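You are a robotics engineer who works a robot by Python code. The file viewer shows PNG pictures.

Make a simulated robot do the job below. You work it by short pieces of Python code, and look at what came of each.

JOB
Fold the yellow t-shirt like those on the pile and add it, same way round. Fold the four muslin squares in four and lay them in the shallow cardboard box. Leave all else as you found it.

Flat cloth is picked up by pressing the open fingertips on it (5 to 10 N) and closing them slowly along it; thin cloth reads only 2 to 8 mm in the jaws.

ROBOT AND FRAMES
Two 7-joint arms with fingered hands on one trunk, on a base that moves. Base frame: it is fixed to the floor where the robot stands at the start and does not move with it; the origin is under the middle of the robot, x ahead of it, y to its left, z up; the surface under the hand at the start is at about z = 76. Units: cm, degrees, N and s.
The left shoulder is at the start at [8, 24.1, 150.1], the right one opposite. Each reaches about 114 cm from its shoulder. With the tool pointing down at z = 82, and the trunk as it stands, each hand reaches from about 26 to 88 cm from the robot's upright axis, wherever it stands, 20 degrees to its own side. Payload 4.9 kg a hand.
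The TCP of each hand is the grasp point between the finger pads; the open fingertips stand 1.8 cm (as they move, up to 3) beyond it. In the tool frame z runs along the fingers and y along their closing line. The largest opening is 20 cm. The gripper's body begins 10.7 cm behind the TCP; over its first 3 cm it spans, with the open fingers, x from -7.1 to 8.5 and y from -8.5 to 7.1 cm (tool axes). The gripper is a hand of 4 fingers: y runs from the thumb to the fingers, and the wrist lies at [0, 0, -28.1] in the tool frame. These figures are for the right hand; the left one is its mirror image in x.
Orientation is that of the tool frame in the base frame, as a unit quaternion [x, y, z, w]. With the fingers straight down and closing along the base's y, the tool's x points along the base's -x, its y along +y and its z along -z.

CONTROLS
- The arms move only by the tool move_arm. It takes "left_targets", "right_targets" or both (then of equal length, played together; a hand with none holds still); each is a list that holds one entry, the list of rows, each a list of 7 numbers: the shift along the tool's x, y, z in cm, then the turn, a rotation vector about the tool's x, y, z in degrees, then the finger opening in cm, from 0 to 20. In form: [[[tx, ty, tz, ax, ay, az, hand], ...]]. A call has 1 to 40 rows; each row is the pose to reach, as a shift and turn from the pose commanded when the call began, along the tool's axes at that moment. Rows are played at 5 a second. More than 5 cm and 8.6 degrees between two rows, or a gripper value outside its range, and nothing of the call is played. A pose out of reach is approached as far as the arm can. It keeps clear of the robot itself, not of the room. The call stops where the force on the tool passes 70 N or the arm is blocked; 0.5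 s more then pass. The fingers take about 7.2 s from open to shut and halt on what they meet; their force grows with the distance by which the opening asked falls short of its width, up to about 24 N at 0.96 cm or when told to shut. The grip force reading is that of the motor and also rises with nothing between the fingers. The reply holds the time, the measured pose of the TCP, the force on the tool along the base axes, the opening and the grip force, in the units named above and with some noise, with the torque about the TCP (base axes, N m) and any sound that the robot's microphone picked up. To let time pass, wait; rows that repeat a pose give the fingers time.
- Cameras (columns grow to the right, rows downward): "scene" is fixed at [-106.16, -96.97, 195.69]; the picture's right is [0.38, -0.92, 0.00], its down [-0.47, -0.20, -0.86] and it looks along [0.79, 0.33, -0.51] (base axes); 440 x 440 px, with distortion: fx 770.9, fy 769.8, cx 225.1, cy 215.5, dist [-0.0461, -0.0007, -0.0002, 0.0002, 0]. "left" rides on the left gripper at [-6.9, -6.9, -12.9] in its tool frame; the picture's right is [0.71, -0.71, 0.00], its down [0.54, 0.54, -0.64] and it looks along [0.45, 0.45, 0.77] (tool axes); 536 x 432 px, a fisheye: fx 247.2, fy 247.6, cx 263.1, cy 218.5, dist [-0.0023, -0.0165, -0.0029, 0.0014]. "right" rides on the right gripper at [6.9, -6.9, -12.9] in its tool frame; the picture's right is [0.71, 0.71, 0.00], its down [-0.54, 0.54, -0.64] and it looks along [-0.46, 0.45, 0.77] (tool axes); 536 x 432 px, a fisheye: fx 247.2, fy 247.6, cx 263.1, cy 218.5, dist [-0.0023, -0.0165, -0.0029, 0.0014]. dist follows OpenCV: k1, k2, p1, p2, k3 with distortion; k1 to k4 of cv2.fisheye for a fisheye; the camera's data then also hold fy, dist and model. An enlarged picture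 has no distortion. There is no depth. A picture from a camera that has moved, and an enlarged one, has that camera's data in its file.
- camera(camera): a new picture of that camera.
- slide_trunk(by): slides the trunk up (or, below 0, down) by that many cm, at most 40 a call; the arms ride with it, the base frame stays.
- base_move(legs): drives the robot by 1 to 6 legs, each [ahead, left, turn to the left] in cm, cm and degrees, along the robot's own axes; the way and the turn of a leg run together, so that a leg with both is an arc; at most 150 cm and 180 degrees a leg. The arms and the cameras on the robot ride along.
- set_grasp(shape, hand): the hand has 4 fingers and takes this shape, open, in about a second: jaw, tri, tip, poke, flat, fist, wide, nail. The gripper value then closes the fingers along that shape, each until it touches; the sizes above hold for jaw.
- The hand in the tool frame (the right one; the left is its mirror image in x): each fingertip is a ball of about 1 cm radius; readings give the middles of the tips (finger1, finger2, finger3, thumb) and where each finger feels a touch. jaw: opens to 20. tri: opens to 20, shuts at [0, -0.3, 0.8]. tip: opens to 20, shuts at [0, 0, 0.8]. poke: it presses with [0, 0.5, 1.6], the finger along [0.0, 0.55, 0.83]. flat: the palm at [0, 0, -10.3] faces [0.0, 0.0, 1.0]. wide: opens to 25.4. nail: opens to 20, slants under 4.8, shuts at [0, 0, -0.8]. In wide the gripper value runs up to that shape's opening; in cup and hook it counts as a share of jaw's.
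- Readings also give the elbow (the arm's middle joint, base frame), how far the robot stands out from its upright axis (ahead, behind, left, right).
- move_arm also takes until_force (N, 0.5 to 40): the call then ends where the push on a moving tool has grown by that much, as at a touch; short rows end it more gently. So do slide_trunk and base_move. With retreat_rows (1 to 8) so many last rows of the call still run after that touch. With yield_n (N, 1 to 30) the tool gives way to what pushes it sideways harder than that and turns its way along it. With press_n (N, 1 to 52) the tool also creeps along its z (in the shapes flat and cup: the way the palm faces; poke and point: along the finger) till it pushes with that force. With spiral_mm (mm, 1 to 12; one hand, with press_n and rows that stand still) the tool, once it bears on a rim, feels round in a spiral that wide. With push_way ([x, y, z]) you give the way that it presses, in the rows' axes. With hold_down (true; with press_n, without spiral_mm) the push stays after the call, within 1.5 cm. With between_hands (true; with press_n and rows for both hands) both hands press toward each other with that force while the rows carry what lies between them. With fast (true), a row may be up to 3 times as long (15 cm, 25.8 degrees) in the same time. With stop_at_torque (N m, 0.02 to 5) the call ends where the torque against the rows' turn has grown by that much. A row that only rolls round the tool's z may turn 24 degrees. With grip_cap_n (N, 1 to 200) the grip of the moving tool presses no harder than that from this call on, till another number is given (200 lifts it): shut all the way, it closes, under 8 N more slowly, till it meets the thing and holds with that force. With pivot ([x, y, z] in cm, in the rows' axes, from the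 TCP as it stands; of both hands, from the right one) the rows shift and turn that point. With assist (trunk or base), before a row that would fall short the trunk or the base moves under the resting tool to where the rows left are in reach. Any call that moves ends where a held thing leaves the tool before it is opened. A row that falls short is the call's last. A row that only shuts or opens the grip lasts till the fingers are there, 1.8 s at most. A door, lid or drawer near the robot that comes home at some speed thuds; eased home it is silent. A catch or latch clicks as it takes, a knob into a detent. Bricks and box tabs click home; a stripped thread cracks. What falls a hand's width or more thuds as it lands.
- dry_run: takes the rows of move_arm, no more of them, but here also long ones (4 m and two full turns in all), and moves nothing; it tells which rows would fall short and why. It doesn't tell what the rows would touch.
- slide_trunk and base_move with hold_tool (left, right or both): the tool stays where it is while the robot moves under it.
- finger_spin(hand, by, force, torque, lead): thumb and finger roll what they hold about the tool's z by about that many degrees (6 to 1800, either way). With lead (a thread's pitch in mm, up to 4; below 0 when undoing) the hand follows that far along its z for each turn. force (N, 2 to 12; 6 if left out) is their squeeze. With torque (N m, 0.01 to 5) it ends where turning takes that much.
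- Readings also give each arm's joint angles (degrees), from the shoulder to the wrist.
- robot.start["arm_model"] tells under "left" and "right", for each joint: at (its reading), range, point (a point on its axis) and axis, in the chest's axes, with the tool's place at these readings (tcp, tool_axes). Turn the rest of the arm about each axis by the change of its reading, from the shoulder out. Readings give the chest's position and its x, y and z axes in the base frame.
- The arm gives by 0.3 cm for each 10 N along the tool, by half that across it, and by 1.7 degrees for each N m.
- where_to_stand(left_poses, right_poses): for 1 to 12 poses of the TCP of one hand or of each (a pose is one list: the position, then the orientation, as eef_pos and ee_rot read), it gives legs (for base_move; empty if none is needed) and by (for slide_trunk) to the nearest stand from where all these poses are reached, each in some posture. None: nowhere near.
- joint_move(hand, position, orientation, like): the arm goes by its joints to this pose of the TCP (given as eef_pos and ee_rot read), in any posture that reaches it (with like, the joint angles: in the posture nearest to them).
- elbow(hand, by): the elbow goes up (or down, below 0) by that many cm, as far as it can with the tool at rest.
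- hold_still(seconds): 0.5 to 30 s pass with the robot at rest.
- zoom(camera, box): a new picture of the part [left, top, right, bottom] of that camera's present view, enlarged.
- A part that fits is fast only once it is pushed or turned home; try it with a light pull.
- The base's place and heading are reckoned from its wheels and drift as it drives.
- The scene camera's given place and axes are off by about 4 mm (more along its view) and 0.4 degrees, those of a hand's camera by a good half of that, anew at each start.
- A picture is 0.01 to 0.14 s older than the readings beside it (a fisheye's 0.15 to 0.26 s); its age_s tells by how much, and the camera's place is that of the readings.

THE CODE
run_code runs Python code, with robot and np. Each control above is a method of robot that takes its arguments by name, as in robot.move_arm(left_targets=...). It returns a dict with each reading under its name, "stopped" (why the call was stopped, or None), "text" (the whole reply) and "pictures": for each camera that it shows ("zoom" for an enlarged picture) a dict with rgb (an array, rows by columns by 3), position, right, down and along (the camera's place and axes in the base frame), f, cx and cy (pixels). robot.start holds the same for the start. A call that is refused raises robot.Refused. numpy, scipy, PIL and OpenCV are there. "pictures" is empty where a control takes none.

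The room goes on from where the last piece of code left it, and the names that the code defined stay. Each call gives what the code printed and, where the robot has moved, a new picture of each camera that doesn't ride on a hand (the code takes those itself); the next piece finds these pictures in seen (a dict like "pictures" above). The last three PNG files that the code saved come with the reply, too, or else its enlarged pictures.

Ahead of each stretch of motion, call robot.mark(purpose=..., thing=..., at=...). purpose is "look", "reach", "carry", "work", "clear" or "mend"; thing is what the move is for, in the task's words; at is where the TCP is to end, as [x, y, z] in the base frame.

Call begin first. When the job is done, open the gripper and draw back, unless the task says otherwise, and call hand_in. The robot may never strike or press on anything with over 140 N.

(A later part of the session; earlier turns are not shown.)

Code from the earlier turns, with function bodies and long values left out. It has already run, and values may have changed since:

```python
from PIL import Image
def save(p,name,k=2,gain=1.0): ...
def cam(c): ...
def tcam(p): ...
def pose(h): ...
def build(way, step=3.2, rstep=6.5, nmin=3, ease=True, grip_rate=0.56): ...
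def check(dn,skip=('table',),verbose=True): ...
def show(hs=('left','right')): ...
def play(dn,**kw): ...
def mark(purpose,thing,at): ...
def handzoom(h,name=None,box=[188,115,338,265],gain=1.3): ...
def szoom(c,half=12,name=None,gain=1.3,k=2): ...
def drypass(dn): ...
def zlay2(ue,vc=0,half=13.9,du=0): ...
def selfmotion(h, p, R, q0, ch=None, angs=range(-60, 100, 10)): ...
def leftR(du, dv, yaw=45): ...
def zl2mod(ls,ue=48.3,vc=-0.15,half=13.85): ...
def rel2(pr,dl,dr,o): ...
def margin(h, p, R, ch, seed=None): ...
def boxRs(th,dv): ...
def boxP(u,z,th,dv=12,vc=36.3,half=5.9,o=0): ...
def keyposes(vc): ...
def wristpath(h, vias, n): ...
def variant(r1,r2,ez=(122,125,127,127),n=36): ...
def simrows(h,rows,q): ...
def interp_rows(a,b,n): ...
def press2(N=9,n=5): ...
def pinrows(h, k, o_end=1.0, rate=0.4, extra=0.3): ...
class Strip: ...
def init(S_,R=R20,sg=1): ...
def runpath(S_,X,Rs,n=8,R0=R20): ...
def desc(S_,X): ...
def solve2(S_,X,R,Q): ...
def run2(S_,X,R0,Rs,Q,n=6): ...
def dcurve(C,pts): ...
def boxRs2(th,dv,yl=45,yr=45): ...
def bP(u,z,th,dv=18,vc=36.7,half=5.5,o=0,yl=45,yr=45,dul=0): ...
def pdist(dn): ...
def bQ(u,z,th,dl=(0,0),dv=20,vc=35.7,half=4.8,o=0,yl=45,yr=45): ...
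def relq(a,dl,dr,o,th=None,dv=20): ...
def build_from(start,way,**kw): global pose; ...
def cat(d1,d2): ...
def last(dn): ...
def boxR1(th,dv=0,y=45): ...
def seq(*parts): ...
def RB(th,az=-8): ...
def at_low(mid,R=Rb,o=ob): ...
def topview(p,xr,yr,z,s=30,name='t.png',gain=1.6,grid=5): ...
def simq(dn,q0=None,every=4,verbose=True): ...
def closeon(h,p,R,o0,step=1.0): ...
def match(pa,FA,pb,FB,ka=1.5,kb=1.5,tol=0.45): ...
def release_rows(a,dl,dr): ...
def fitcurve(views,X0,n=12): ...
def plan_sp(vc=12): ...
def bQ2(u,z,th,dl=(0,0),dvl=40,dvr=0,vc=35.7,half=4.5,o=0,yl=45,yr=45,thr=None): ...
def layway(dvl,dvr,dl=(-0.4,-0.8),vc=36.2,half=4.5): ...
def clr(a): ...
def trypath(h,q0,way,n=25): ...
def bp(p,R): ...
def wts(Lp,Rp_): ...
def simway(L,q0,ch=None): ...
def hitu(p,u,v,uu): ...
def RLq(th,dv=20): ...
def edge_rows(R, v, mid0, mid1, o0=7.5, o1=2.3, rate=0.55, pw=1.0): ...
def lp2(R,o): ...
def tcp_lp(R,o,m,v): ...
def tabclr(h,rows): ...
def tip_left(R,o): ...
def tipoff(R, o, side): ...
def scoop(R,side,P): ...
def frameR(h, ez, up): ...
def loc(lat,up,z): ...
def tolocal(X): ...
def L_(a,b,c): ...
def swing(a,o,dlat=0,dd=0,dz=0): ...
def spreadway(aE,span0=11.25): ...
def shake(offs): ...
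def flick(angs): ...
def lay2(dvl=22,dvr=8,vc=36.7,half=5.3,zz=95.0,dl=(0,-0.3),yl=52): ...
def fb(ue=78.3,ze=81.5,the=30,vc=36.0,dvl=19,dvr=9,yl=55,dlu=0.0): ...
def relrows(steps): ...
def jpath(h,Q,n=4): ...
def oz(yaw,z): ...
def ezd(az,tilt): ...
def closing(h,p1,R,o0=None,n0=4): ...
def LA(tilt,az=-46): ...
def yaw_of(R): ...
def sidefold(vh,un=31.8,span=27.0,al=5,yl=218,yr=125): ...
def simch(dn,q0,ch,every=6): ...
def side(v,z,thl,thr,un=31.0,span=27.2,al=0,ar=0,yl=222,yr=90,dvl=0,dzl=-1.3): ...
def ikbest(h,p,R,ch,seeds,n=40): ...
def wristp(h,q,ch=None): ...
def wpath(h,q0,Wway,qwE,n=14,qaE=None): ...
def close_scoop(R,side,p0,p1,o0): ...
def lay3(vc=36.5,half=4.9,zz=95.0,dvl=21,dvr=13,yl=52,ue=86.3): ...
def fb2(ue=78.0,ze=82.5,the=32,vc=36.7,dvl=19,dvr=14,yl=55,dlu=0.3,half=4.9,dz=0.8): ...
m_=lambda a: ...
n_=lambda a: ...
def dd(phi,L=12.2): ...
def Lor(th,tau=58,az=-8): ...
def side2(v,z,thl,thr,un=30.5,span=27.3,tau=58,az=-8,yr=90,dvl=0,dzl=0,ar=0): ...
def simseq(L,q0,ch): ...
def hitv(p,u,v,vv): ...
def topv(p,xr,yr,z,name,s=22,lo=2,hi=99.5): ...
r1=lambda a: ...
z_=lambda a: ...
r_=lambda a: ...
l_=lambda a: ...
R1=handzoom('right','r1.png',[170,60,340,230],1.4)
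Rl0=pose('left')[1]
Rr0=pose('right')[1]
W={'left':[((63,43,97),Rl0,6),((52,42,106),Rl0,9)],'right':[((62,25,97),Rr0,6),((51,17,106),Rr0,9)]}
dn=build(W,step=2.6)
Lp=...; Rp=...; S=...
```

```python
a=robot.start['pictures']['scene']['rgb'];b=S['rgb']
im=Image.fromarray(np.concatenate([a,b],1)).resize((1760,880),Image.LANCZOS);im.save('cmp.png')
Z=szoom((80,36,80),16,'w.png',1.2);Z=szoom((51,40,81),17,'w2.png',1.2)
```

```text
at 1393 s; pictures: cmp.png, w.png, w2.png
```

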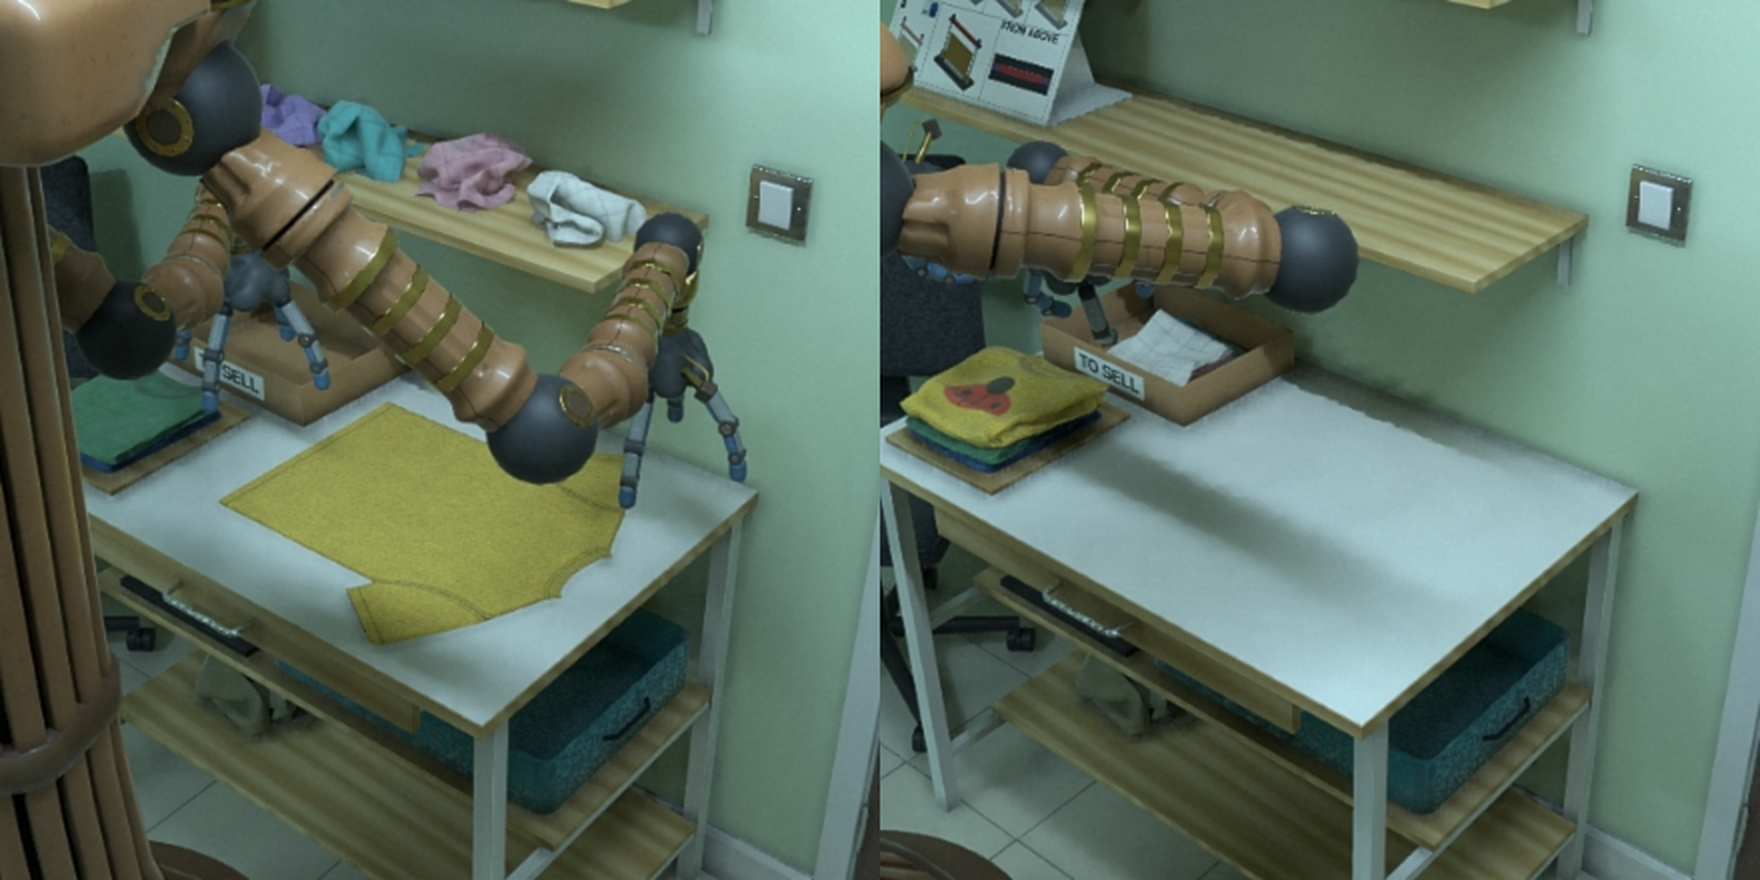

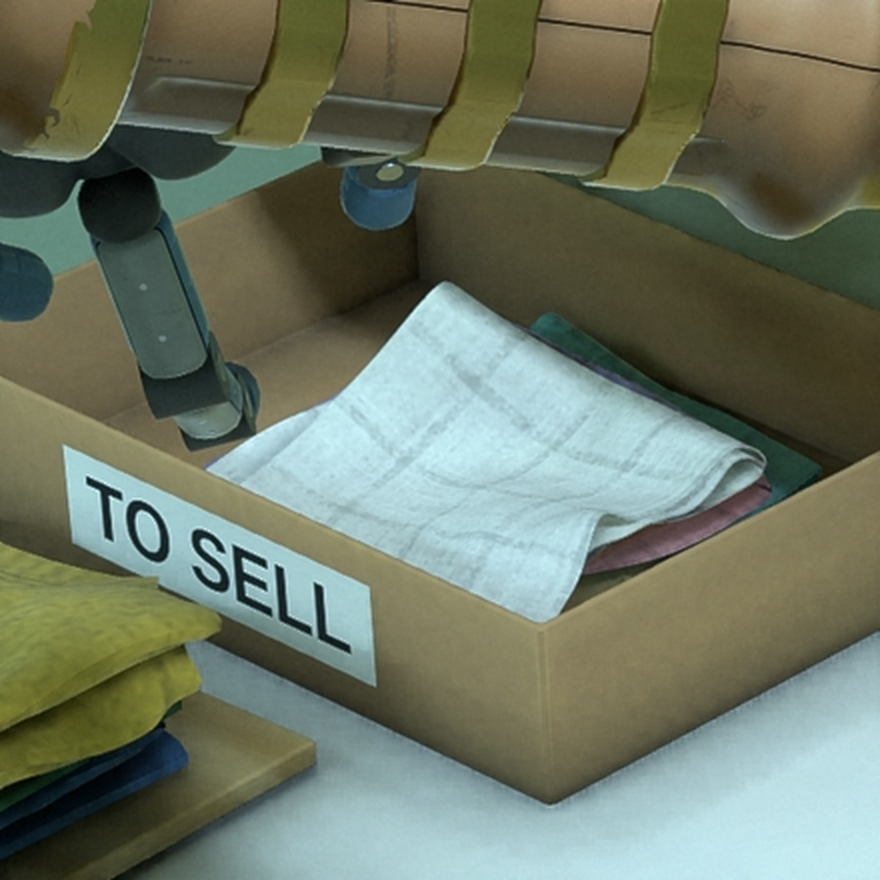

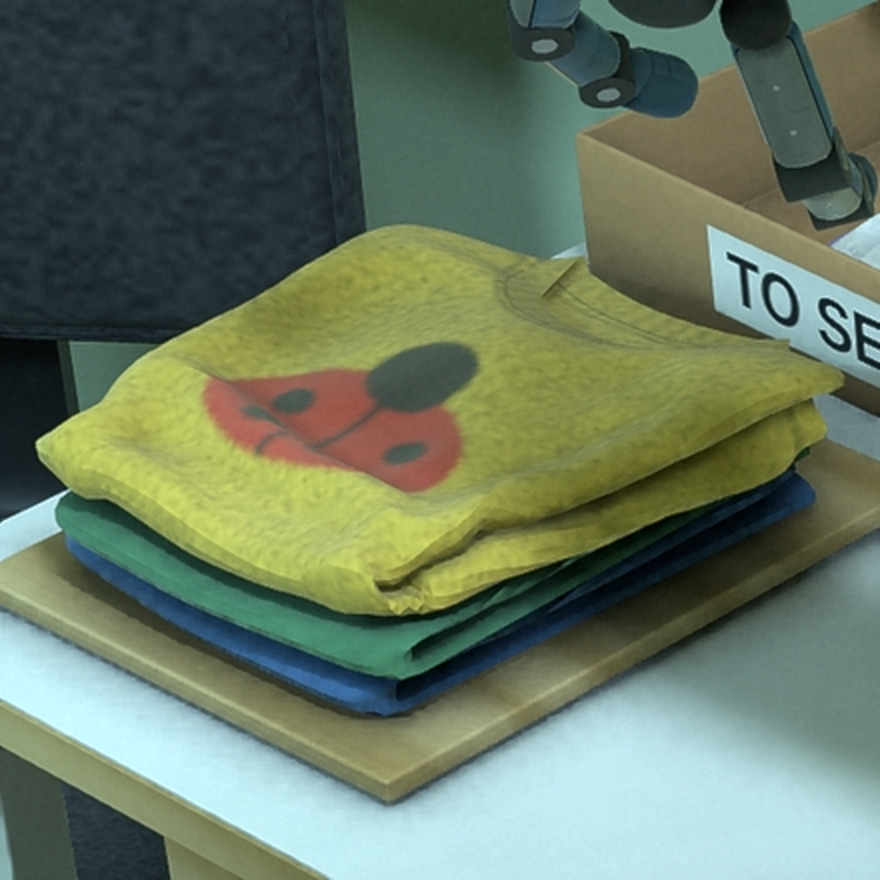

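Request:
hand_in()

```text
Handed in.
```

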